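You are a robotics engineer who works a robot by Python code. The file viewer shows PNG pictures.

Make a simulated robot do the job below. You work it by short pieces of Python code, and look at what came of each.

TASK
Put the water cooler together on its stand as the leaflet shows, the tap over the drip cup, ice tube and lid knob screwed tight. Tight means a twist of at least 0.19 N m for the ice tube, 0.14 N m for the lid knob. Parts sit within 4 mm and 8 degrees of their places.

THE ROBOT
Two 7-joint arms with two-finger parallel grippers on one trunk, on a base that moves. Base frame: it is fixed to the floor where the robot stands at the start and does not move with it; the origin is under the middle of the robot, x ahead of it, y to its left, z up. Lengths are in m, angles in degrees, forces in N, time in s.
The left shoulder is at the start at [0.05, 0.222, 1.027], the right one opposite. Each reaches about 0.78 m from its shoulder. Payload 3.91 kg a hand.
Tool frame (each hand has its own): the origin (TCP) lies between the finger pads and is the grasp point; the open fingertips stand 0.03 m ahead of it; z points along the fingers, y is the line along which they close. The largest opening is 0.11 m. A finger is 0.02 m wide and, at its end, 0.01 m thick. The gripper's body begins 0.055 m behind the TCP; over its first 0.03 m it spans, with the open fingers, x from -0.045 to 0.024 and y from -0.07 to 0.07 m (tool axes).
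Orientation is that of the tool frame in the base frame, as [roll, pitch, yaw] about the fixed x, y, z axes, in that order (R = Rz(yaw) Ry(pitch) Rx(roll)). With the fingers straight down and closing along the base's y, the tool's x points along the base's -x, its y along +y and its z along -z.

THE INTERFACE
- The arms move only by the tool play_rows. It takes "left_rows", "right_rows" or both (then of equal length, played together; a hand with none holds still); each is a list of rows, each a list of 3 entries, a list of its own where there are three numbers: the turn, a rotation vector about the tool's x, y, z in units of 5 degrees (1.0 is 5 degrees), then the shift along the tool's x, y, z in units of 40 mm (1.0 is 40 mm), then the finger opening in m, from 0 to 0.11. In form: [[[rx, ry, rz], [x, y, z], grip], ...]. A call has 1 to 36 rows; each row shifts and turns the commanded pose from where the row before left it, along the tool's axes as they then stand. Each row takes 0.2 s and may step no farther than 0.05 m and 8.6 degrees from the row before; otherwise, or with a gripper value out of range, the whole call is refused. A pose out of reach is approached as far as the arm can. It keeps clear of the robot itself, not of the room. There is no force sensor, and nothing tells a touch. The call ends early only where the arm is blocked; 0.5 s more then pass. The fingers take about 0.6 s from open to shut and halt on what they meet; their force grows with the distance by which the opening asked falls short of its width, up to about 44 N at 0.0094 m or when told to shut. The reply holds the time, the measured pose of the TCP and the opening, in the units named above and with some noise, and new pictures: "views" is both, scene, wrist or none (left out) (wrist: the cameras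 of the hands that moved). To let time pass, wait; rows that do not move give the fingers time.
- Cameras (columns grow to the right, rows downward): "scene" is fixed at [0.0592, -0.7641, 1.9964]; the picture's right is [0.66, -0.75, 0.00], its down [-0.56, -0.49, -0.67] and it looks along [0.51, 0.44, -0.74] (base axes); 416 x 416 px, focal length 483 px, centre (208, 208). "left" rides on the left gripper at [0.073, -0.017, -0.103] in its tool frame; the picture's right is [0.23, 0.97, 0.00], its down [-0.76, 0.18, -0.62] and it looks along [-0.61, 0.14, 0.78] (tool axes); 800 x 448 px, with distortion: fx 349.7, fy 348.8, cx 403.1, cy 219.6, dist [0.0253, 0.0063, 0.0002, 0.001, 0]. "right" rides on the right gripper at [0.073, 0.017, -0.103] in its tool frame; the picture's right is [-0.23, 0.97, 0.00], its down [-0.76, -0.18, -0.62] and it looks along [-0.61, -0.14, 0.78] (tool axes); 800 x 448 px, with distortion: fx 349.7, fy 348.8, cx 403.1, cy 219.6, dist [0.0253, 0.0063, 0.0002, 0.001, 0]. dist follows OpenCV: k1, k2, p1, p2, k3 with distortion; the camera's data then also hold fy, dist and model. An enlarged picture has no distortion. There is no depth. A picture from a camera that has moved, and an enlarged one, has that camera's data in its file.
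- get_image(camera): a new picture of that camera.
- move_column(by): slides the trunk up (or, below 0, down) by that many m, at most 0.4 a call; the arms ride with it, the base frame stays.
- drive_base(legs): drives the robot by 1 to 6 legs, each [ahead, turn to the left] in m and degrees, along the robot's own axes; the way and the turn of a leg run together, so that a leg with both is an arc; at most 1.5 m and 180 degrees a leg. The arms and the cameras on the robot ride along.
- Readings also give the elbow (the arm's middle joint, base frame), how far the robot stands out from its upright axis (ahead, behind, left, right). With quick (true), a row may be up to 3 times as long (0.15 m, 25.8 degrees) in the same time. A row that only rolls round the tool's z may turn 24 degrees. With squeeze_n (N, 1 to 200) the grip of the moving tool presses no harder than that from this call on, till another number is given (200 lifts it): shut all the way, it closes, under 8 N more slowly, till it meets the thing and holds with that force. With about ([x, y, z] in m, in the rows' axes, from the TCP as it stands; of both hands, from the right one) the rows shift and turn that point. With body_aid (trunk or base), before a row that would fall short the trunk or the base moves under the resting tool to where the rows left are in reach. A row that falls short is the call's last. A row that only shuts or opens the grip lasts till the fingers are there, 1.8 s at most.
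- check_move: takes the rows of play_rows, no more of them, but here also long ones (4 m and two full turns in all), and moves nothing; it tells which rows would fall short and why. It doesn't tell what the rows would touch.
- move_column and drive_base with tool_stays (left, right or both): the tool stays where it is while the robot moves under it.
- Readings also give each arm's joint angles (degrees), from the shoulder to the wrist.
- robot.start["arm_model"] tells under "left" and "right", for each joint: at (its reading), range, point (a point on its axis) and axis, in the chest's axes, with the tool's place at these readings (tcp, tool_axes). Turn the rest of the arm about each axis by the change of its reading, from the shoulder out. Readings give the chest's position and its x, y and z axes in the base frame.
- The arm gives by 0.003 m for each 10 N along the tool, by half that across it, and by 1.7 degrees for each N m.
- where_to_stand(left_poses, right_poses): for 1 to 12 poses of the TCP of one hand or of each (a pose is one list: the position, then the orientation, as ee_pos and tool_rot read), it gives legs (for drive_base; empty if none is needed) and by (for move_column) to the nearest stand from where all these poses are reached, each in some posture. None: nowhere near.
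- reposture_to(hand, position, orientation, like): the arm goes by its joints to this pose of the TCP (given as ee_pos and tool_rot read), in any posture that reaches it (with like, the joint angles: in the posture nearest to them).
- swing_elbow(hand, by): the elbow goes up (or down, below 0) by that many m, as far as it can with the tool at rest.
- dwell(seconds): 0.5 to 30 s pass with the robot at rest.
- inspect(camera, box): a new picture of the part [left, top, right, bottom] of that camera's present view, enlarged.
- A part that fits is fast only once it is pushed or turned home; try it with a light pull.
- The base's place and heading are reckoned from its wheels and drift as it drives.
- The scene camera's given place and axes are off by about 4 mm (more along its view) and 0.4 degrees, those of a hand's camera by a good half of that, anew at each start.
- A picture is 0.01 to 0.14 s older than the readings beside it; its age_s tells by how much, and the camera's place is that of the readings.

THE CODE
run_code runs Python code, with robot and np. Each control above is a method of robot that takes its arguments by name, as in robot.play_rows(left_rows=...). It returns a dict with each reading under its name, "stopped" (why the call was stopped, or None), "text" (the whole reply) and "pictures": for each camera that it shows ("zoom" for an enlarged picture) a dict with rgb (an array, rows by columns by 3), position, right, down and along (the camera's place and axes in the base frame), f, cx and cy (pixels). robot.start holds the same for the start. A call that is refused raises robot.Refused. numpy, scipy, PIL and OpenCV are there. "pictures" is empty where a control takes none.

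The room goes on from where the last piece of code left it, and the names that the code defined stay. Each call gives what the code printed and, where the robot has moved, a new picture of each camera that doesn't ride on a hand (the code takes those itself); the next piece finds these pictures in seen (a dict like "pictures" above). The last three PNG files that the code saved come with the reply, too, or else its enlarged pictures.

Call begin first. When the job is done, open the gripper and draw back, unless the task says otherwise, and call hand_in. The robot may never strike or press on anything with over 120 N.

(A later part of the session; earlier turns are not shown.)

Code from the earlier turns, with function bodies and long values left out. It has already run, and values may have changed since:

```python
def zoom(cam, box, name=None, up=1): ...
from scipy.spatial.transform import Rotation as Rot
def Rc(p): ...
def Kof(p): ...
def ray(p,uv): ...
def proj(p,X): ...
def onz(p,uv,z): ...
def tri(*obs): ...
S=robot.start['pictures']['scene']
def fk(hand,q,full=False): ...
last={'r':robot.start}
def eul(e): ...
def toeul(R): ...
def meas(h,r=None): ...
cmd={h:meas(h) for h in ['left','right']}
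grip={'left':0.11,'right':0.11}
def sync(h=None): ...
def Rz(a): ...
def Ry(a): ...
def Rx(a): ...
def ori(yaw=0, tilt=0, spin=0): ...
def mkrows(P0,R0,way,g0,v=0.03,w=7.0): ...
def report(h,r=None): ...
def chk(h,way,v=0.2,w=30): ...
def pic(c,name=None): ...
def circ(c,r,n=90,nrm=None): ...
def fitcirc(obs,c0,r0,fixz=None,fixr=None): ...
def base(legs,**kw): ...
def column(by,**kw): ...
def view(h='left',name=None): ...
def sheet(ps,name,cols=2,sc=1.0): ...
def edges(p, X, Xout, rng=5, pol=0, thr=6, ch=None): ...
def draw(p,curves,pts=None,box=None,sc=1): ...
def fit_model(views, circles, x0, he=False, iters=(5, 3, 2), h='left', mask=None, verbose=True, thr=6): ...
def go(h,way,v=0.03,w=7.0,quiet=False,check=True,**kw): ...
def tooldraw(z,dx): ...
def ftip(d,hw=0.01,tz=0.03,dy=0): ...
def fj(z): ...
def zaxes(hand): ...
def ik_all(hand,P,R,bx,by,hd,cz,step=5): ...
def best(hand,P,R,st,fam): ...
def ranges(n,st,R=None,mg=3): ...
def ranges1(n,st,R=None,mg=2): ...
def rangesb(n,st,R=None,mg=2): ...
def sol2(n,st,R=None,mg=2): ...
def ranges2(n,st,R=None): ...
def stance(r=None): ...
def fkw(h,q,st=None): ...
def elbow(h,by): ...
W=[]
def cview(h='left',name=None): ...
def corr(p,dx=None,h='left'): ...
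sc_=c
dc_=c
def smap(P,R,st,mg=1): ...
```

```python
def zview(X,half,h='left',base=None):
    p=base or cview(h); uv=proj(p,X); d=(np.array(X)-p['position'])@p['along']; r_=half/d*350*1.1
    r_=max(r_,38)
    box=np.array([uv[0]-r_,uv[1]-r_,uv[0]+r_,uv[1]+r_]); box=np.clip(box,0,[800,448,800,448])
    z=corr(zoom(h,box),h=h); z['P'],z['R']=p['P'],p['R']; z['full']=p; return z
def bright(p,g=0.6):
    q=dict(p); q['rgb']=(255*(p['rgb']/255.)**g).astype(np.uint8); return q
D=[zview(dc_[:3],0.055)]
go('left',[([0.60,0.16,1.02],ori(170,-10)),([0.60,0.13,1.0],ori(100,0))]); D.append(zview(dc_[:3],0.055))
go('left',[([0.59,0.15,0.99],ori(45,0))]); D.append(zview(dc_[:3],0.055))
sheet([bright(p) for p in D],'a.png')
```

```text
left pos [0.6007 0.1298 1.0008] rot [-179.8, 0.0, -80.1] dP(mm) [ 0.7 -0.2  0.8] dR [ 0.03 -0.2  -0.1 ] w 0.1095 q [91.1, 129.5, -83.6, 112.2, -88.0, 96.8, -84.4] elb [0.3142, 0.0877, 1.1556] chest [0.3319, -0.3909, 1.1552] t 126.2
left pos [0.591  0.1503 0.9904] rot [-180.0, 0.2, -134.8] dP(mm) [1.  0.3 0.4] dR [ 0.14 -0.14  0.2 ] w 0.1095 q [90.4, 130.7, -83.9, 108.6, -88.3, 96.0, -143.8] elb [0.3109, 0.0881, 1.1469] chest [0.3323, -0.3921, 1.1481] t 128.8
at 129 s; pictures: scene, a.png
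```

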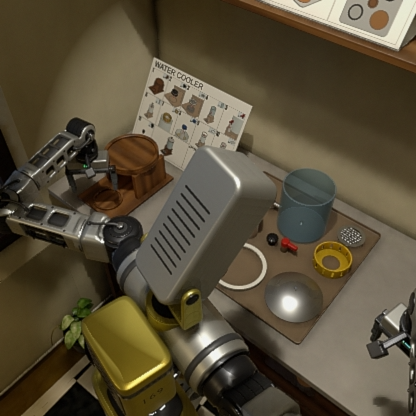

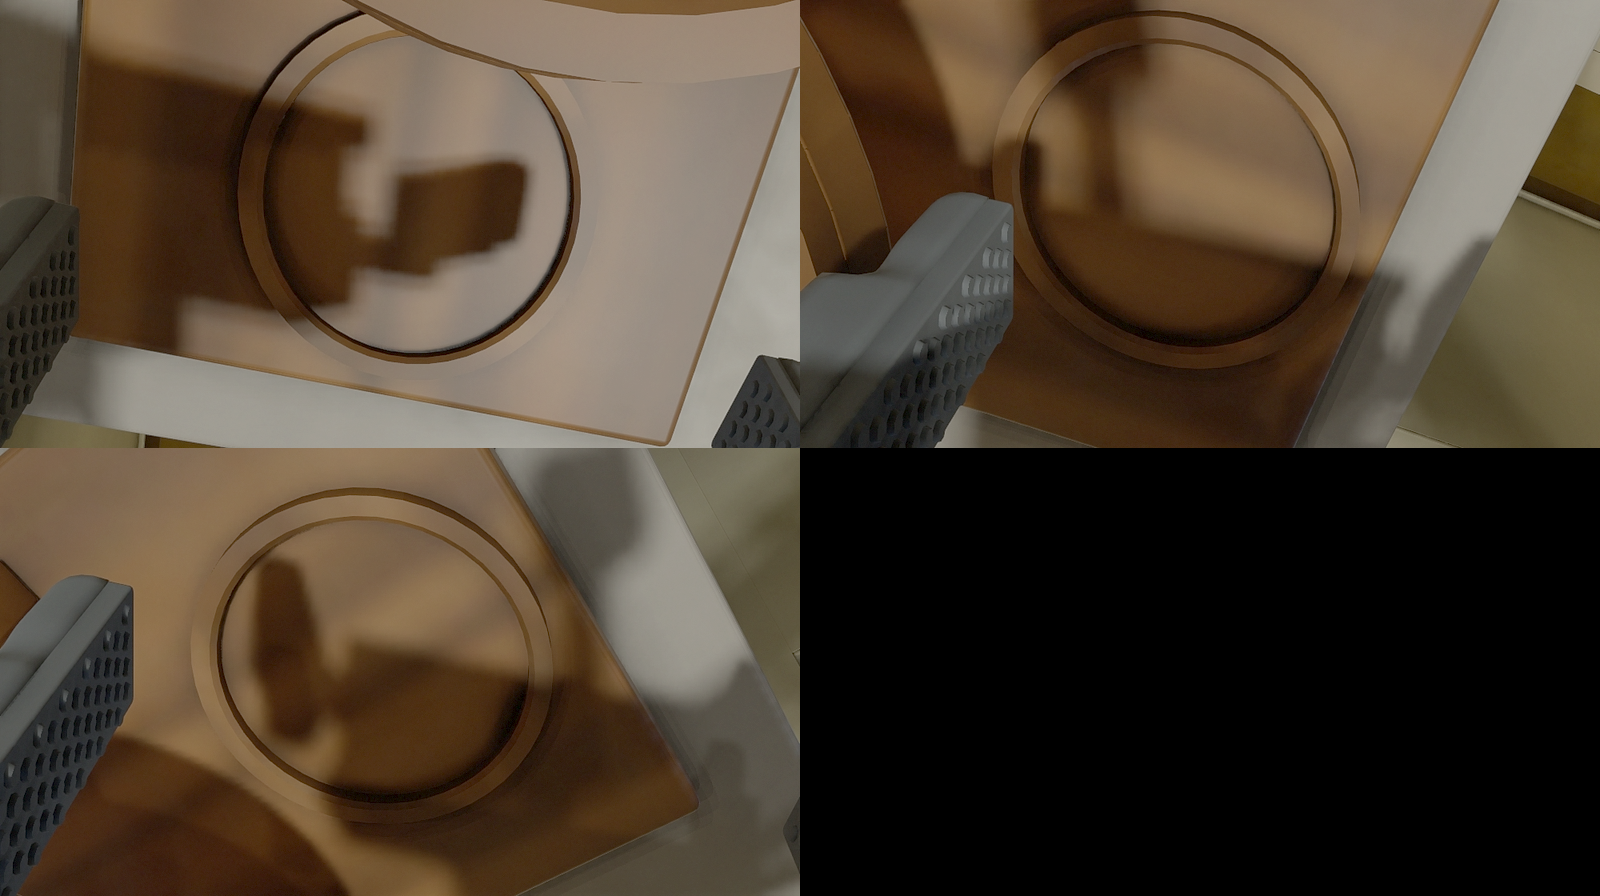

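```python
c,e=fitcirc([(D[0],[(580,195),(412,364),(252,200),(300,85),(530,320),(300,318)]),(D[1],[(212,185),(370,39),(543,215),(400,355),(480,92),(270,300)]),(D[2],[(208,200),(360,56),(537,215),(375,360),(480,105),(260,315)])],[.633,.17,.865],.041); print(c,e); dc_=c
print('corner FR',tri((D[0],(668,445)),(W[6],(497,207)),(D[1]['full'],proj(D[1]['full'],[0.575,0.085,0.862]))))
cfr=onz(D[0],(668,444),c[2]-0.004); cfl=onz(D[2],(699,357),c[2]-0.004); print(cfr,cfl,np.degrees(np.arctan2(*(cfl-cfr)[[1,0]])))
e1=onz(D[0],(798,70),c[2]-0.004); print(np.degrees(np.arctan2(*(e1-cfr)[[1,0]])))
sheet([draw(bright(p),[circ(c[:3],c[3])]) for p in D],'a.png')
for hd,cz in [(-13.2,1.08),(-20,1.08),(-25,1.08),(-25,1.15)]:
    print(hd,cz)
    for n,P,R in [('cup',[0.961,-0.16,0.895],ori(180,-12)),('cupup',[0.95,-0.15,1.08],ori(180,-12)),('mid',[0.82,0,1.08],ori(180,-12))]:
        print(n.ljust(18),smap(P,R,(0.333,-0.391,hd,cz)))
```

```text
[0.6371 0.169  0.8659 0.0431] 0.0011017102540521763
corner FR (array([0.5846, 0.0828, 0.8701]), array([0.0034, 0.0042, 0.0076]))
[0.5858 0.0793 0.8619] [0.581  0.2547 0.8619] 91.55002341245044
0.6368967334457071
-13.2 1.08
cup                ...............|....011........
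cupup              ...............|.....012221....
mid                ...............|....0235665321.
-20 1.08
cup                ...............|..012432.......
cupup              ...............|....01244531...
mid                ...............|....0234664310.
-25 1.08
cup                ...............|.01245542......
cupup              ...............|...012456543...
mid                ...............|.....123465320.
-25 1.15
cup                ...............|.0233320.....65
cupup              ...............|...12356774....
mid                ...............|....12345675420
at 129 s; pictures: a.png
```

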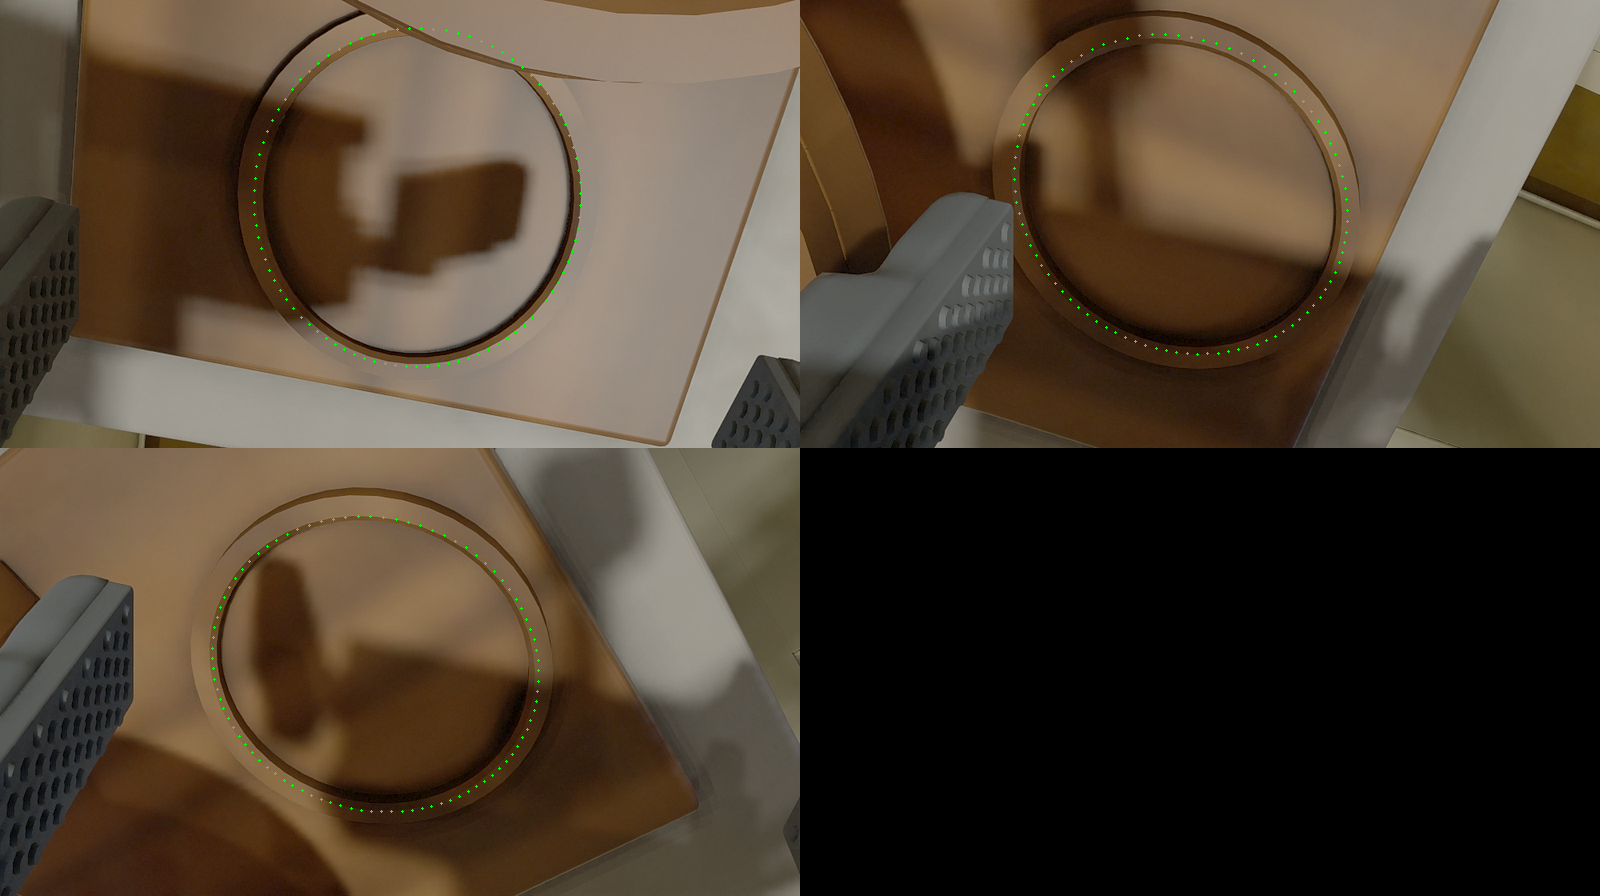

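```python
b=onz(S,(220,192),0.85); v=ray(S,(253,106)); print(b,S['position']+v*(b[1]-S['position'][1])/v[1])
go('left',[([0.62,0.12,1.07],ori(90,0)),([0.72,0.05,1.08],ori(150,-5)),([0.82,-0.03,1.09],ori(180,-12))])
base([[0,-12]],tool_stays='left'); column(-0.05,tool_stays='left'); report('left')
go('left',[([0.86,-0.11,1.09],ori(180,-12)),([0.94,-0.155,1.09],ori(180,-12))])
p=cview(name='a.png')
```

```text
[ 0.9205 -0.0653  0.85  ] [ 1.0692 -0.0653  1.1115]
left pos [ 0.8219 -0.0287  1.0919] rot [-180.0, -12.0, 0.2] dP(mm) [1.9 1.3 1.9] dR [0.  0.  0.2] w 0.1095 q [63.9, 81.7, -37.4, 101.2, -95.0, 106.5, 28.9] elb [0.5518, 0.0861, 1.1488] chest [0.3328, -0.3915, 1.1567] t 134.0
None [0.3321, -0.3917, -24.4] [0.3317, -0.3915, 1.1534] 136.6 [0.368, 0.293, 0.604, 0.559]
None [0.333, -0.3914, 1.1059] [-0.346, 0.136] 138.1
left pos [ 0.8166 -0.0239  1.0903] rot [-179.9, -12.2, 0.3] dP(mm) [0. 0. 0.] dR [0. 0. 0.] w 0.1095 q [63.0, 106.7, -37.1, 102.5, -81.5, 103.2, 25.4] elb [0.5355, 0.0753, 1.1546] chest [0.333, -0.3914, 1.1059] t 138.1
left pos [ 0.9374 -0.1558  1.0927] rot [179.9, -12.2, 0.3] dP(mm) [-2.6 -0.8  2.7] dR [-0.1  -0.2   0.28] w 0.1095 q [-21.5, 123.7, 23.7, 82.9, -65.3, 81.9, 31.7] elb [0.6444, -0.0239, 1.2557] chest [0.332, -0.3924, 1.1026] t 140.6
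at 141 s; pictures: scene, a.png
```

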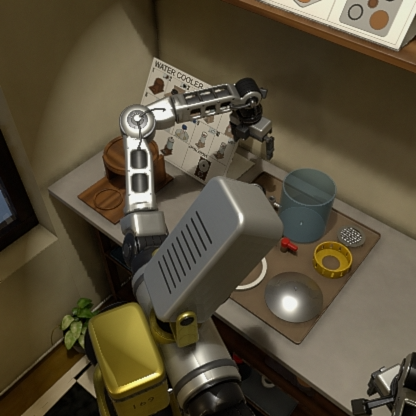

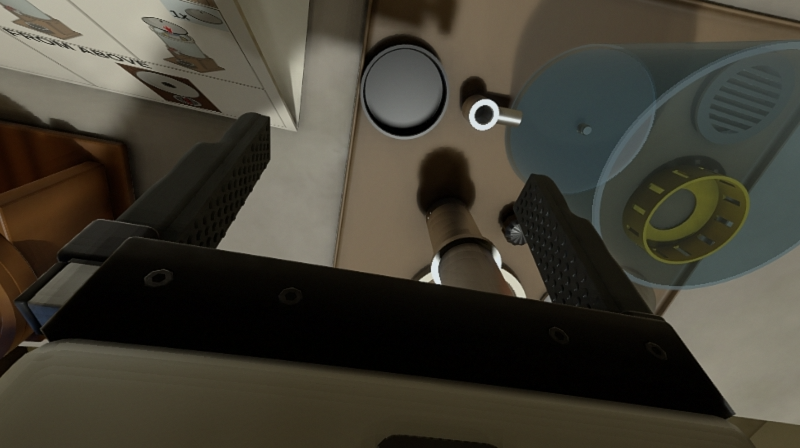

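```python
K=[zview([0.961,-0.16,0.875],0.05,base=p)]
go('left',[([0.955,-0.158,1.07],ori(152,-12),0.105),([0.955,-0.158,0.99],None)])
K.append(zview([0.961,-0.16,0.875],0.05))
sheet([bright(k) for k in K]+[K[1]['full']],'a.png')
```

```text
left pos [ 0.9585 -0.1579  0.9901] rot [-179.9, -12.1, -27.9] dP(mm) [3.5 0.1 0.1] dR [ 0.04 -0.13  0.12] w 0.1047 q [-35.7, 116.5, 27.1, 83.3, -67.9, 69.6, 2.3] elb [0.6675, -0.0112, 1.2097] chest [0.3315, -0.3917, 1.1058] t 142.9
at 143 s; pictures: scene, a.png
```

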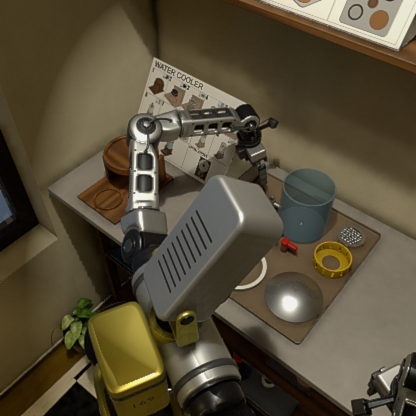

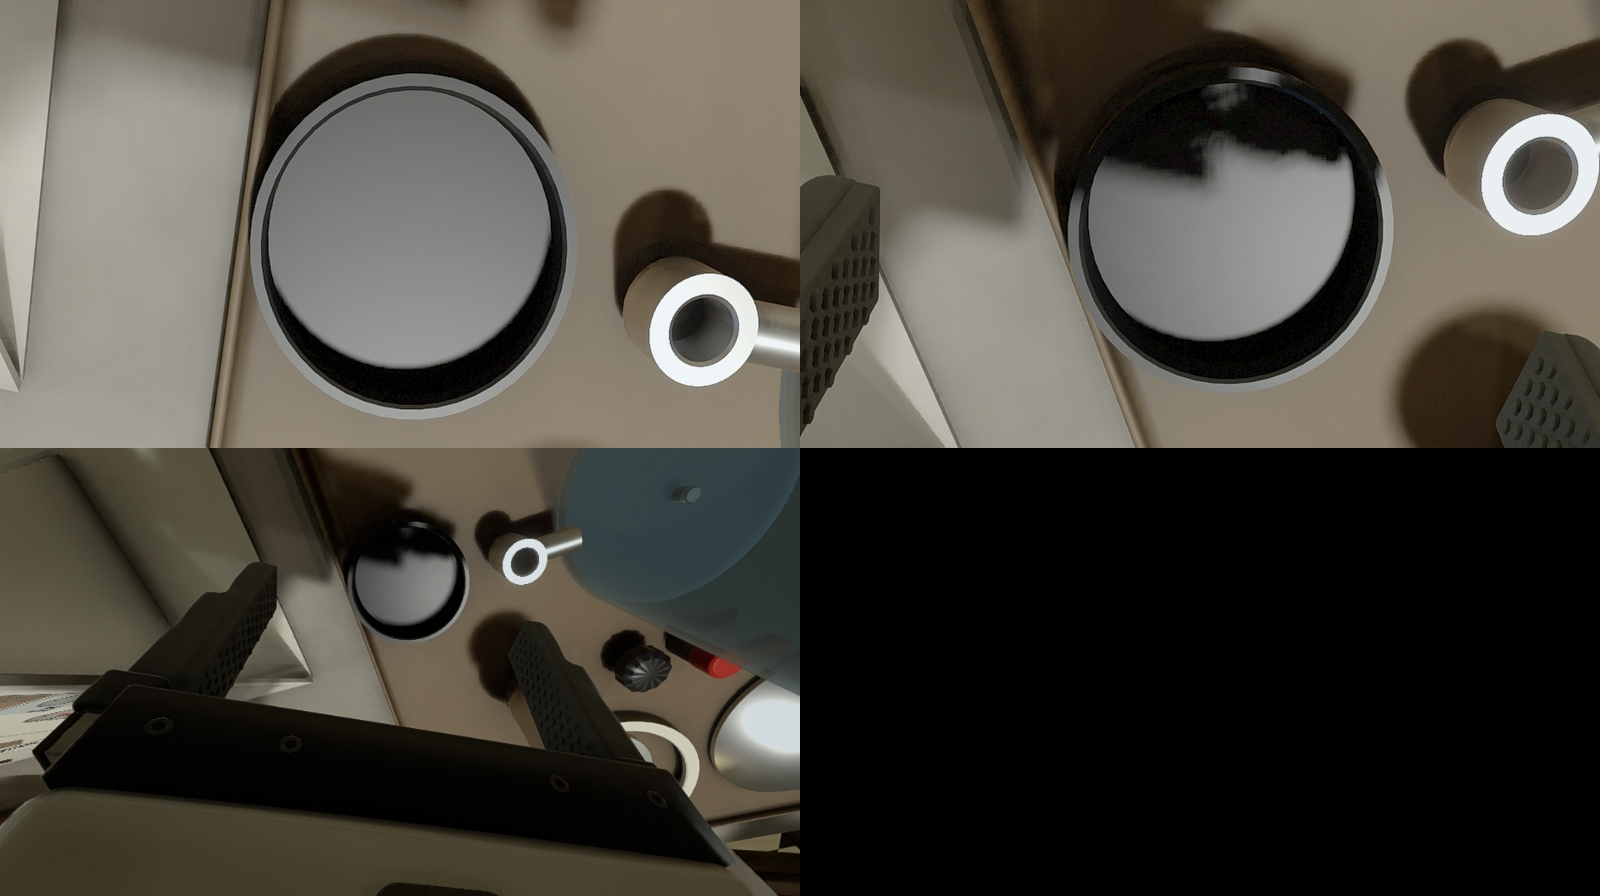

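```python
c,e=fitcirc([(K[0],[(250,240),(413,73),(577,240),(412,419),(297,122),(530,365)]),(K[1],[(269,230),(593,228),(430,392),(440,68),(315,342),(548,342)])],[.961,-.16,.875],.04); print(c,e); cupc=c
print('tap',fitcirc([(K[0],[(650,335),(758,325),(710,273),(698,386)]),(K[1],[(682,182),(748,114),(798,168),(733,235)])],[.956,-.2345,.896],.012))
print('hole',fitcirc([(K[0],[(669,333),(739,327),(707,295),(701,367)]),(K[1],[(702,180),(745,136),(778,170),(736,215)])],[.956,-.2345,.896],.008))
report('left')
go('left',[(None,None)])
P,R=meas('left'); e=cmd['left'][0]-P
r=robot.play_rows(left_rows=[[[0,0,0],list(map(float,R.T@e/0.04)),grip['left']]]); last['r']=r; report('left')
last['r']=robot.dwell(seconds=0.5); report('left')
for d in [0.001,0.001,-0.001,-0.001]:
    r=robot.play_rows(left_rows=[[[0,0,0],list(map(float,R.T@np.array([d,0,0])/0.04)),grip['left']]]); last['r']=r; print(d,r['left_ee_pos'])
```

```text
[ 0.9537 -0.1657  0.8696  0.0409] 0.0006720360893635442
tap (array([ 0.9553, -0.2359,  0.8931,  0.0132]), np.float64(0.0005397059737864585))
hole (array([ 0.955 , -0.2362,  0.8923,  0.0086]), np.float64(0.0005300355296930622))
left pos [ 0.9584 -0.1579  0.9904] rot [180.0, -12.1, -27.9] dP(mm) [3.4 0.1 0.4] dR [-0.05 -0.09  0.1 ] w 0.1047 q [-35.6, 116.5, 27.1, 83.3, -67.8, 69.7, 2.3] elb [0.6675, -0.0112, 1.2097] chest [0.3316, -0.3917, 1.1057] t 143.4
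left pos [ 0.9584 -0.1578  0.9905] rot [180.0, -12.1, -27.9] dP(mm) [3.4 0.2 0.5] dR [-0.05 -0.09  0.1 ] w 0.1047 q [-35.6, 116.5, 27.1, 83.3, -67.8, 69.7, 2.3] elb [0.6675, -0.0112, 1.2097] chest [0.3316, -0.3917, 1.1057] t 143.6
left pos [ 0.955  -0.1582  0.9913] rot [-179.9, -12.0, -27.9] dP(mm) [ 0.  -0.2  1.3] dR [ 0.09 -0.05  0.12] w 0.1047 q [-34.7, 116.0, 26.7, 84.4, -68.4, 69.9, 3.0] elb [0.6633, -0.0097, 1.2099] chest [0.3316, -0.3917, 1.1057] t 144.3
left pos [ 0.9549 -0.1583  0.9914] rot [180.0, -12.1, -27.9] dP(mm) [-0.1 -0.3  1.4] dR [-0.05 -0.09  0.1 ] w 0.1047 q [-34.7, 115.9, 26.7, 84.5, -68.4, 69.9, 3.1] elb [0.6633, -0.0097, 1.2099] chest [0.3316, -0.3917, 1.1057] t 144.8
0.001 [0.9549, -0.1582, 0.9914]
0.001 [0.9565, -0.1573, 0.9908]
-0.001 [0.9549, -0.1572, 0.9894]
-0.001 [0.9542, -0.1588, 0.9894]
at 147 s; pictures: scene
```

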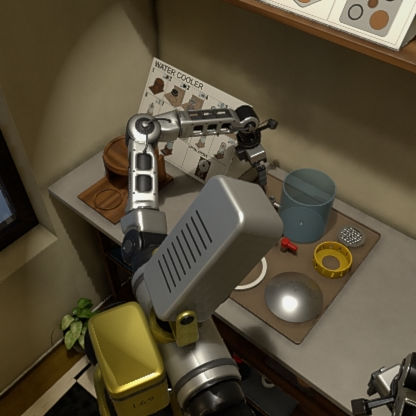

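```python
cmd['left']=(cmd['left'][0]+e,cmd['left'][1])   # the test correction moved the aim
def toolR(h):
    return meas(h)[1]
def fine(h,P,R=None,tol=0.0007,rtol=0.3,n=5,gain=0.8,axes=(1,1,1),quiet=False,**kw):
    P=np.array(P,float); ax=np.array(axes,float)
    for i in range(n):
        Pm,Rm=meas(h); e=(P-Pm)*ax
        rv=np.zeros(3) if R is None else Rot.from_matrix(R@Rm.T).as_rotvec()
        if np.linalg.norm(e)<tol and np.degrees(np.linalg.norm(rv))<rtol: break
        if np.linalg.norm(e)>0.012: print('fine: error too large',e); break
        if np.degrees(np.linalg.norm(rv))<rtol: rv=rv*0
        go(h,[(cmd[h][0]+gain*e,Rot.from_rotvec(gain*rv).as_matrix()@cmd[h][1])],quiet=True,check=False,**kw)
    Pm,Rm=meas(h)
    if not quiet: print('fine',Pm,'err',np.round((Pm-P)*1000,1),'rot err',None if R is None else np.round(np.degrees(Rot.from_matrix(Rm@R.T).as_rotvec()),2),'aim-meas',np.round((cmd[h][0]-Pm)*1000,1),'w',last['r'][h+'_gripper_width'])
def descend(h,P,R,step=0.01,gain=0.8,log=False,stop=None,**kw):
    # go straight down/up to P in steps, correcting the sideways error at each step
    P=np.array(P,float); z0=meas(h)[0][2]; n=max(1,int(np.ceil(abs(P[2]-z0)/step))); dz=(P[2]-z0)/n
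    for i in range(n):
        Pm,Rm=meas(h); e=P-Pm; e[2]=0
        rv=Rot.from_matrix(R@Rm.T).as_rotvec()*0.5
        go(h,[(cmd[h][0]+gain*e+[0,0,dz],Rot.from_rotvec(rv).as_matrix()@cmd[h][1])],quiet=True,check=False,v=0.01,**kw)
        Pm,Rm=meas(h); lag=Pm[2]-(z0+dz*(i+1))
        if log: print(' z %.4f lag %.1f xy'%(Pm[2],lag*1000),np.round((Pm-P)[:2]*1000,1),'rot',np.round(np.degrees(Rot.from_matrix(Rm@R.T).as_rotvec()),2))
        if stop is not None and lag>stop: print('contact'); return False
    return True
def setgrip(h,g,**kw):
    r=go(h,[(None,None,g)],quiet=True,check=False,**kw); print('grip',r[h+'_gripper_width'],r[h+'_ee_pos'],r[h+'_tool_rot']); return r
Rg=ori(152,-12); Pg=np.array([0.9537,-0.1657,0.866])-0.024*Rg[:,2]; print(Pg)
go('left',[(Pg+[0,0,0.035],Rg,0.1)],v=0.02)
fine('left',Pg+[0,0,0.03],Rg)
k=zview([0.9537,-0.1657,0.872],0.06); K.append(k)
sheet([draw(bright(k),[circ(cupc[:3],cupc[3])]),k['full']],'a.png')
```

```text
[ 0.9493 -0.1634  0.8895]
left pos [ 0.9507 -0.1654  0.9246] rot [-179.9, -12.0, -27.9] dP(mm) [ 1.4 -2.   0.1] dR [ 0.09 -0.05  0.12] w 0.0996 q [-42.1, 115.9, 24.5, 87.7, -70.5, 59.4, 5.9] elb [0.678, -0.0112, 1.1938] chest [0.3315, -0.3917, 1.1057] t 147.9
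fine [ 0.9493 -0.1634  0.9193] err [ 0.  -0.  -0.2] rot err [ 0.09 -0.05  0.12] aim-meas [-1.4  1.8 -0.9] w 0.0996
at 150 s; pictures: scene, a.png
```

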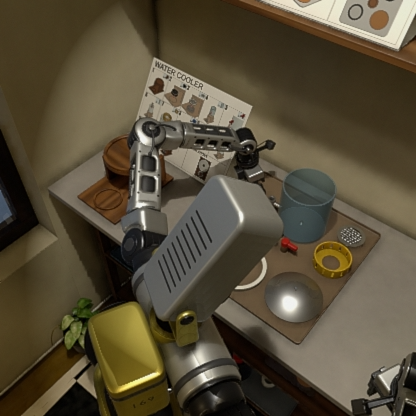

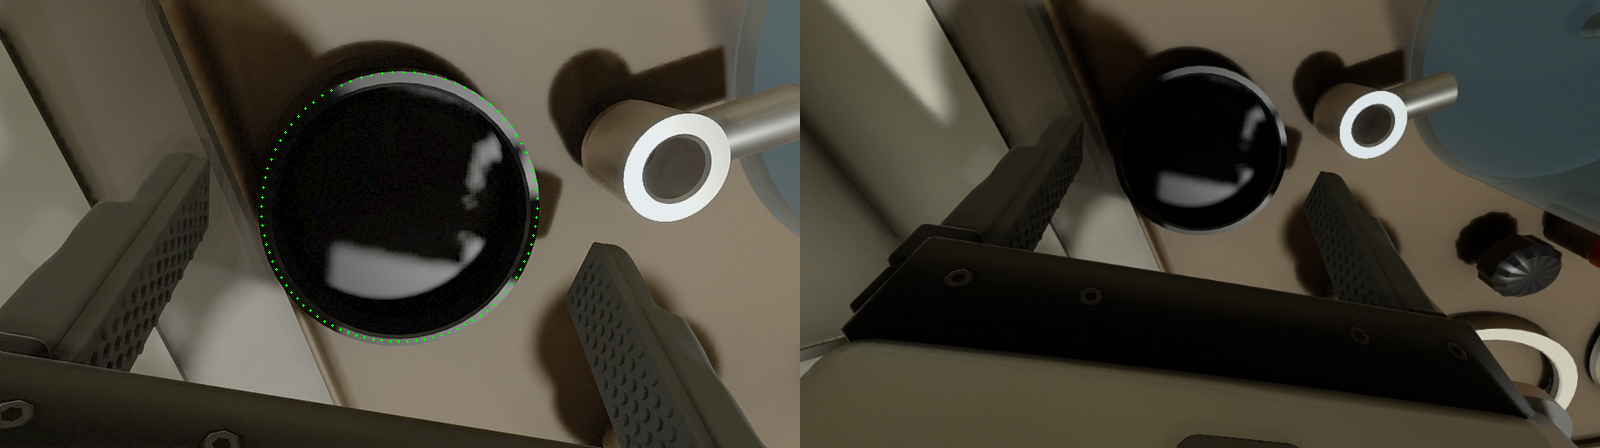

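```python
c,e=fitcirc([(K[0],[(250,240),(413,73),(577,240),(412,419),(297,122),(530,365)]),(K[1],[(269,230),(593,228),(430,392),(440,68),(315,342),(548,342)]),(K[2],[(260,210),(400,71),(539,205),(398,346),(500,110),(300,310)])],[.961,-.16,.875],.04); print(c,e); cupc=c
setgrip('left',0.092)
descend('left',Pg+[0,0,0.001],Rg,step=0.007,log=True,stop=0.003)
setgrip('left',0.0,squeeze_n=20)
k=zview([0.9537,-0.1657,0.872],0.06); K.append(k); report('left')
sheet([draw(bright(k),[circ(cupc[:3],cupc[3])]),k['full']],'a.png')
```

```text
[ 0.9546 -0.1655  0.8747  0.0403] 0.0006856835806758898
grip 0.0914 [0.9493, -0.1634, 0.9194] [-179.9, -12.0, -27.9]
 z 0.9119 lag -1.7 xy [-1.1  1.3] rot [ 0.04 -0.13  0.12]
 z 0.9062 lag -1.6 xy [-0.8 -0.3] rot [ 0.09 -0.05  0.12]
 z 0.9022 lag 0.2 xy [0.8 0.2] rot [ 0.04 -0.13  0.12]
 z 0.8945 lag -1.8 xy [1.8 1.3] rot [-0.17  0.09 -0.24]
 z 0.8946 lag 4.1 xy [0.8 1.9] rot [ 0.29 -0.5  -0.39]
contact
grip 0.0787 [0.9499, -0.1641, 0.8959] [-179.1, -12.4, -28.3]
left pos [ 0.9499 -0.1641  0.8959] rot [-179.1, -12.4, -28.3] dP(mm) [ 2.6 -0.7  6.4] dR [ 0.63 -0.9   0.01] w 0.0787 q [-45.5, 115.7, 23.2, 88.3, -72.2, 54.3, 6.3] elb [0.6784, -0.0159, 1.1849] chest [0.3328, -0.3914, 1.1047] t 155.5
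at 156 s; pictures: scene, a.png
```

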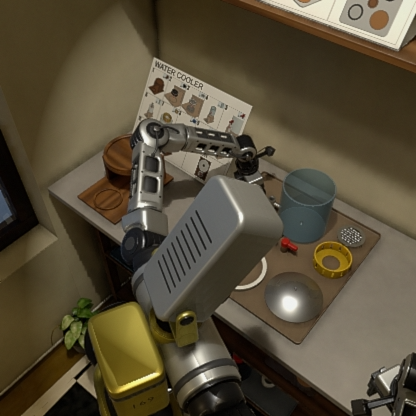

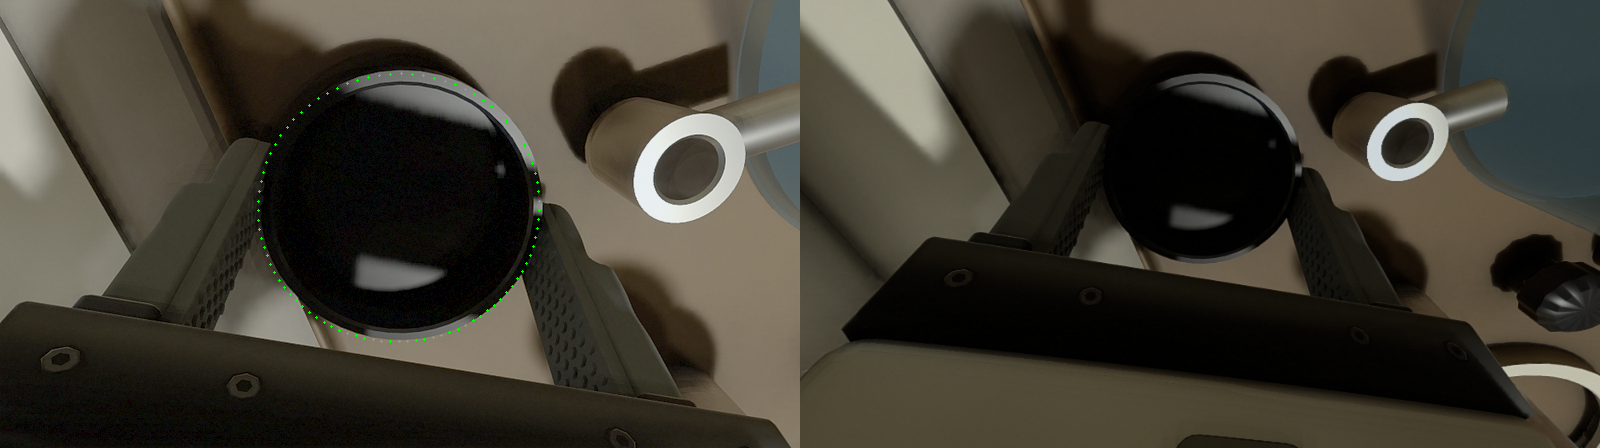

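```python
Pc0,Rc0=meas('left')
go('left',[(cmd['left'][0]+[0,0,0.006],None)],v=0.01)
go('left',[(cmd['left'][0]+[0,0,0.04],None)],v=0.01)
P,R=meas('left')
cup_in=Rc0.T@(np.array([0.9546,-0.1655,0.8747])-Pc0); print(cup_in)
k=zview(P+R@cup_in,0.06)
sheet([draw(bright(k),[circ(P+R@cup_in,cupc[3])]),k['full']],'a.png')
```

```text
left pos [ 0.9482 -0.1658  0.8955] rot [179.9, -12.1, -28.2] dP(mm) [ 0.9 -2.4  0. ] dR [-0.09 -0.18 -0.1 ] w 0.0787 q [-45.4, 115.5, 23.5, 88.0, -71.0, 55.1, 5.5] elb [0.6792, -0.0124, 1.1863] chest [0.3317, -0.3908, 1.1054] t 156.1
left pos [ 0.9491 -0.1639  0.9372] rot [180.0, -12.2, -28.2] dP(mm) [ 1.8 -0.5  1.7] dR [-0.05 -0.31 -0.08] w 0.0787 q [-38.8, 115.3, 23.8, 87.9, -70.0, 61.9, 4.9] elb [0.6696, -0.0088, 1.1954] chest [0.3326, -0.3917, 1.1039] t 157.3
[ 0.0001 -0.0007  0.0217]
at 158 s; pictures: scene, a.png
```

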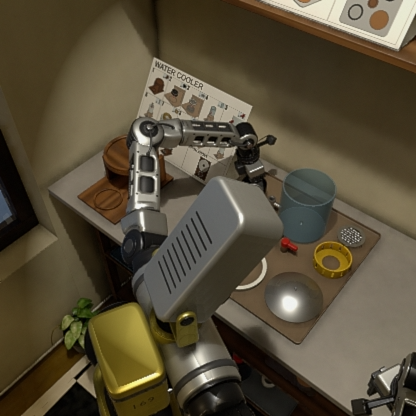

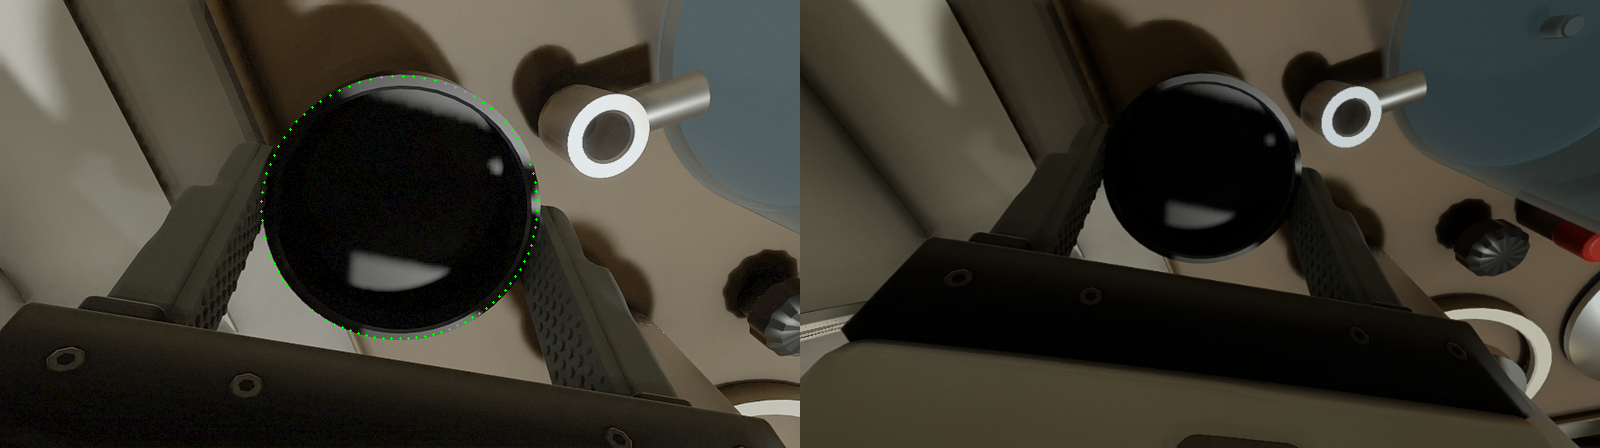

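```python
go('left',[([0.949,-0.162,1.11],None),([0.87,-0.09,1.11],ori(170,-12)),([0.80,-0.02,1.09],ori(180,-12))])
base([[0,12]],tool_stays='left'); column(0.04,tool_stays='left'); report('left')
go('left',[([0.70,0.04,1.07],None),([0.61,0.09,1.05],None),([0.60,0.10,0.99],None)])
D2=[zview(dc_[:3],0.06)]
sheet([draw(bright(D2[0]),[circ(dc_[:3],dc_[3])]),D2[0]['full']],'a.png')
```

```text
left pos [ 0.8012 -0.018   1.0926] rot [179.6, -12.0, -0.1] dP(mm) [1.2 2.  2.6] dR [-0.39  0.   -0.18] w 0.0787 q [59.8, 112.5, -36.1, 104.1, -76.7, 100.1, 23.5] elb [0.512, 0.0748, 1.1662] chest [0.3337, -0.3913, 1.1018] t 162.0
None [0.3304, -0.393, -12.8] [0.3318, -0.3911, 1.1104] 167.9 [0.447, 0.293, 0.573, 0.561]
None [0.3318, -0.3915, 1.1475] [-0.392, 0.091] 169.2
left pos [ 0.8047 -0.0215  1.092 ] rot [179.7, -12.1, -0.2] dP(mm) [0. 0. 0.] dR [0. 0. 0.] w 0.0787 q [68.5, 85.7, -41.7, 103.1, -91.2, 105.9, 28.3] elb [0.5322, 0.097, 1.1482] chest [0.3318, -0.3915, 1.1475] t 169.2
left pos [0.5979 0.1001 0.989 ] rot [179.8, -12.1, -0.3] dP(mm) [-2.1  0.1 -1. ] dR [ 0.1  -0.   -0.08] w 0.0787 q [78.6, 139.7, -82.5, 122.9, -81.5, 73.3, -4.2] elb [0.2715, 0.0635, 1.1939] chest [0.3325, -0.3919, 1.1516] t 172.1
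at 173 s; pictures: scene, a.png
```

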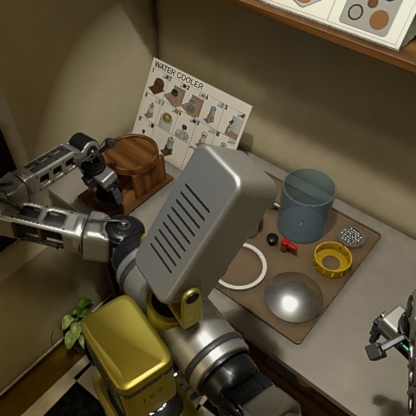

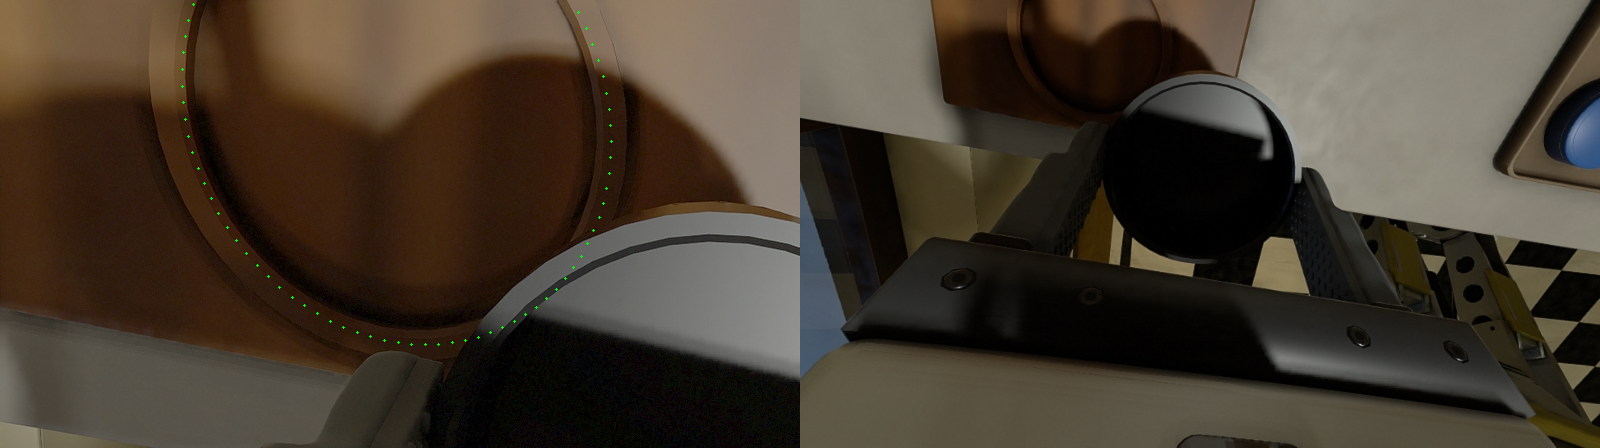

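```python
c,e=fitcirc([(D2[0],[(177,80),(607,130),(410,339),(250,265),(570,5),(186,10)])],dc_[:3],.043,fixz=dc_[2]); print(c,e)
c2,e=fitcirc([(D[0],[(580,195),(412,364),(252,200),(300,85),(530,320),(300,318)])],dc_[:3],.043,fixz=dc_[2]); print(c2,e)
drip=np.array([c[0],c[1],0.862])
# cup centre in the tool from the lifted picture
cc,e=fitcirc([(k,[(264,205),(405,73),(541,203),(400,337),(500,108),(305,303)])],k['P']+k['R']@cup_in,.0403,fixr=0.0403); print(cc,e); cup_in=k['R'].T@(cc[:3]-k['P']); print(cup_in)
Rp=ori(180,-12); Pp=drip+[0,0,0.021]-Rp@cup_in; print(Pp)
go('left',[([0.605,0.165,0.99],Rp),([0.61,0.168,0.95],Rp),(Pp+[0,0,0.03],Rp)],v=0.02)
fine('left',Pp+[0,0,0.022],Rp)
k2=zview(drip,0.07)
zc=zoom('scene',[70,140,150,220],'b.png',2)
sheet([draw(bright(k2),[circ(dc_[:3],dc_[3])]),k2['full']],'a.png')
```

```text
[0.6373 0.1701 0.8659 0.043 ] 0.0003830353153194835
[0.6368 0.169  0.8659 0.0429] 0.0004888890676104002
[ 0.9541 -0.1666  0.9167  0.0403] 0.0002348052584486118
[0.0011 0.     0.021 ]
[0.6319 0.1701 0.9033]
left pos [0.6329 0.1724 0.9343] rot [-179.6, -12.1, 0.1] dP(mm) [1.  2.3 1. ] dR [ 0.39 -0.1   0.18] w 0.0787 q [80.8, 128.7, -93.6, 103.9, -84.5, 66.3, -13.1] elb [0.3227, 0.0913, 1.1801] chest [0.3313, -0.3905, 1.1523] t 174.8
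fine [0.6322 0.1717 0.924 ] err [ 0.3  1.6 -1.3] rot err [0.2  0.   0.14] aim-meas [ 0.3 -0.7 -1.4] w 0.0787
at 178 s; pictures: scene, b.png, a.png
```

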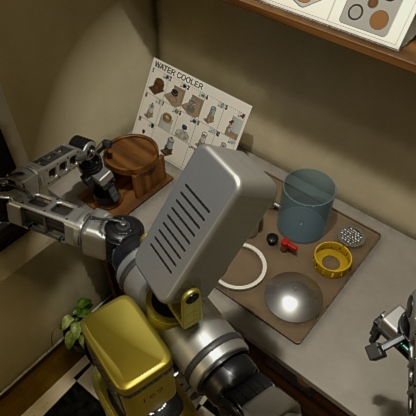

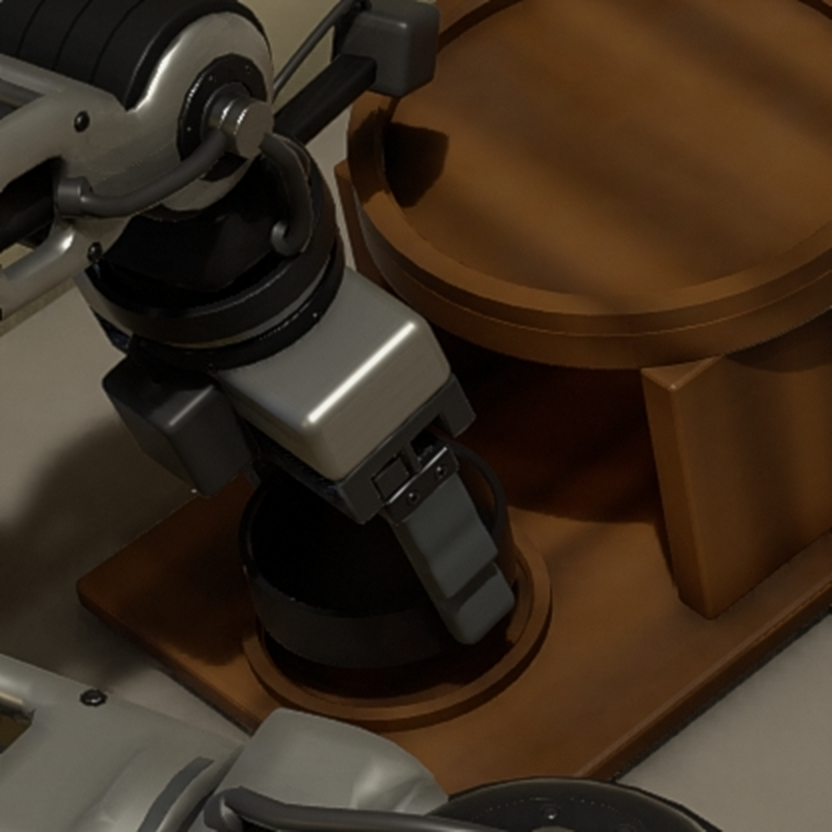

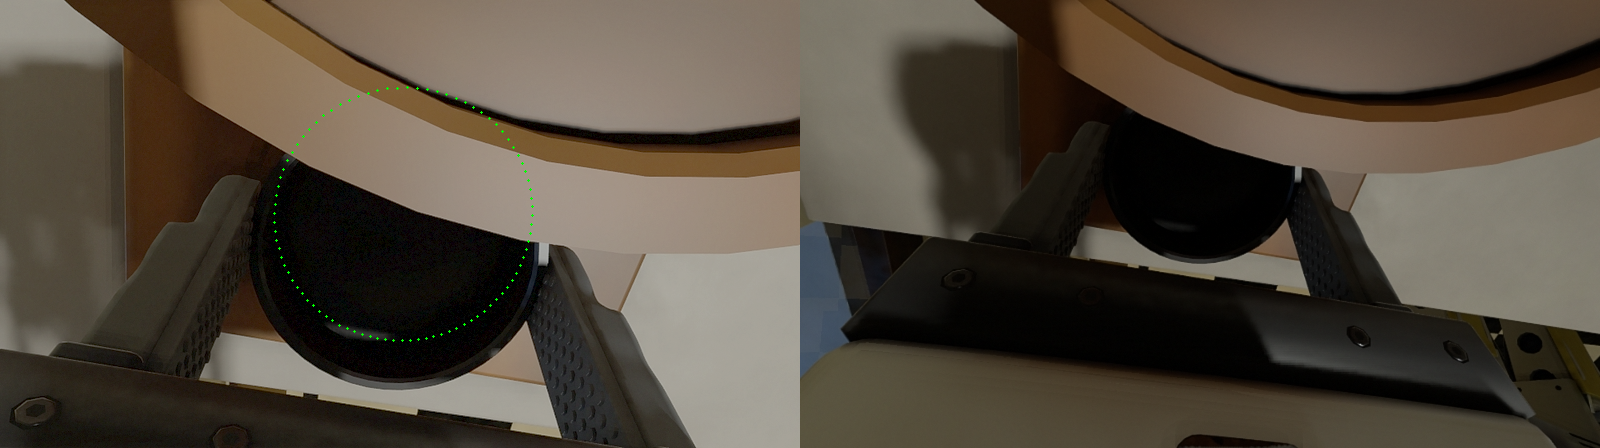

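```python
descend('left',Pp+[0,0,-0.006],Rp,step=0.004,log=True,stop=0.003,gain=0.6)
report('left')
zc=zoom('scene',[70,140,150,220],'b.png',2)
```

```text
z 0.9196 lag -0.5 xy [-0.7  0.3] rot [0.2  0.   0.14]
 z 0.9154 lag -0.9 xy [-0.3  0.4] rot [0.2  0.   0.14]
 z 0.9116 lag -0.9 xy [0.9 0. ] rot [ 0.2  -0.1   0.04]
 z 0.9090 lag 0.3 xy [1.  0.4] rot [-0.68  0.1  -0.04]
 z 0.9062 lag 1.3 xy [-0.2  0. ] rot [ 0.49 -0.2   0.  ]
 z 0.9057 lag 4.6 xy [-0.3 -0.2] rot [ 0.49 -0.2  -0.2 ]
contact
left pos [0.6316 0.1699 0.9057] rot [-179.5, -12.2, -0.3] dP(mm) [-0.2  0.6  5.9] dR [ 0.78 -0.22 -0.06] w 0.0787 q [81.3, 127.5, -99.1, 103.4, -86.0, 61.1, -13.1] elb [0.3239, 0.0936, 1.1727] chest [0.3329, -0.3911, 1.1509] t 181.8
at 182 s; pictures: scene, b.png
```

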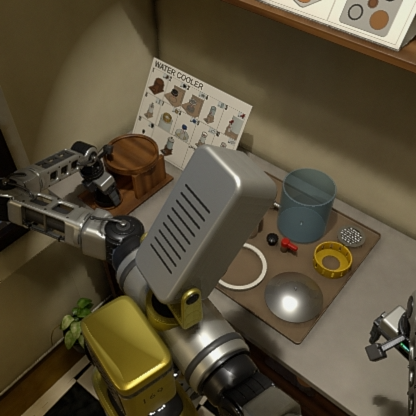

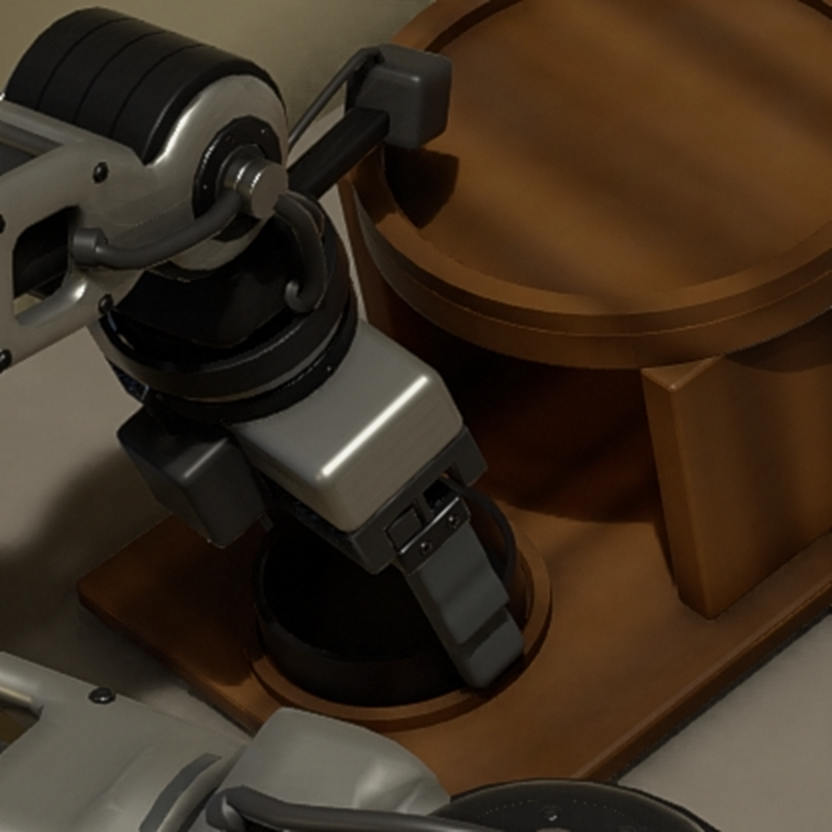

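```python
go('left',[(cmd['left'][0]+[0,0,0.004],None)],v=0.01,quiet=True)
setgrip('left',0.10)
go('left',[(cmd['left'][0]+[0,0,0.025],None),([0.61,0.17,0.99],ori(180,-15))],v=0.02)
k3=zview([*drip[:2],0.875],0.06)
zc=zoom('scene',[70,160,140,230],'b.png',2)
sheet([draw(bright(k3),[circ([*drip[:2],0.885],0.0403)]),k3['full']],'a.png')
```

```text
grip 0.0995 [0.63, 0.1698, 0.9056] [179.6, -11.8, -0.3]
left pos [0.61   0.1704 0.9897] rot [-179.8, -15.1, 0.0] dP(mm) [-0.   0.4 -0.3] dR [ 0.19 -0.1   0.05] w 0.0995 q [80.2, 135.9, -83.4, 107.3, -79.3, 73.2, -16.2] elb [0.2894, 0.0739, 1.1821] chest [0.3332, -0.3914, 1.1465] t 184.4
at 185 s; pictures: scene, b.png, a.png
```

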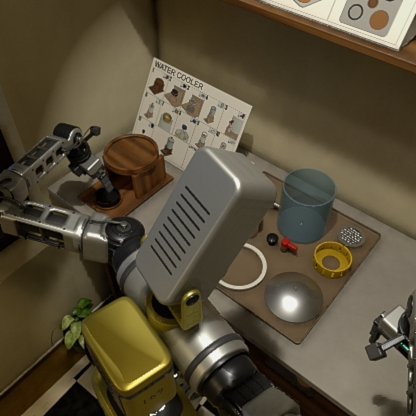

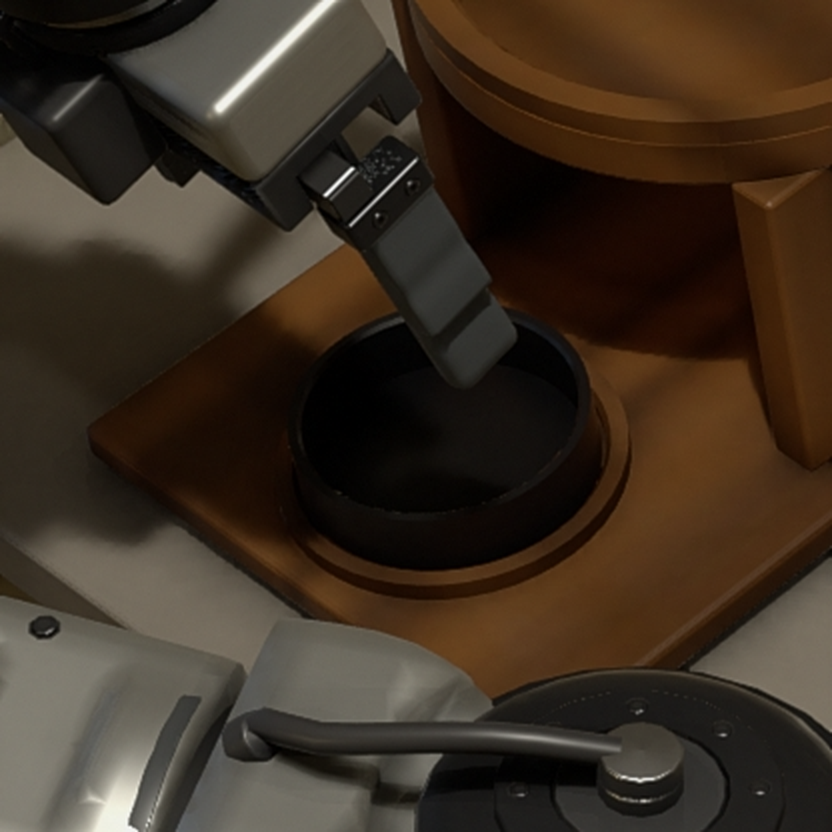

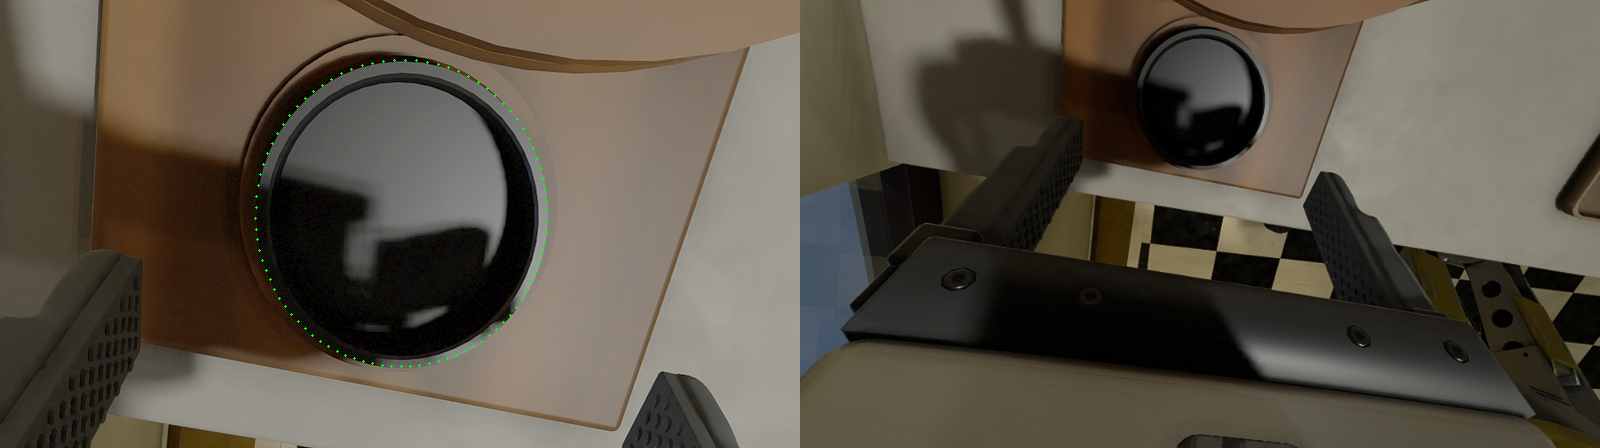

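```python
cuprim,e=fitcirc([(k3,[(260,215),(405,61),(549,205),(400,366),(300,105),(515,315)])],[*drip[:2],0.885],.0403,fixr=0.0403); print(cuprim,e)
go('left',[([0.60,0.12,1.06],ori(170,-10),0.11),([0.70,0.04,1.10],ori(150,-5)),([0.81,-0.02,1.13],ori(135,-3))])
base([[0,-44]]); report('left')
```

```text
[0.6374 0.1691 0.8849 0.0403] 0.0003209590408512253
left pos [ 0.8081 -0.0198  1.1303] rot [179.9, -2.8, -45.0] dP(mm) [-1.9  0.2  0.3] dR [ 0.07  0.21 -0.01] w 0.1096 q [-7.3, 116.6, 14.1, 89.8, -62.2, 92.9, -26.1] elb [0.522, 0.065, 1.2838] chest [0.3331, -0.3919, 1.1491] t 188.7
None [0.3311, -0.3926, -54.3] [0.3333, -0.3922, 1.1491] 191.2 [0.472, 0.293, 0.549, 0.56]
left pos [ 0.9349 -0.4264  1.1295] rot [179.9, -2.9, -86.5] dP(mm) [0. 0. 0.] dR [0. 0. 0.] w 0.1096 q [-7.3, 116.5, 14.0, 89.8, -62.3, 92.7, -26.1] elb [0.7795, -0.1757, 1.2843] chest [0.3333, -0.3922, 1.1491] t 191.2
at 191 s; pictures: scene
```

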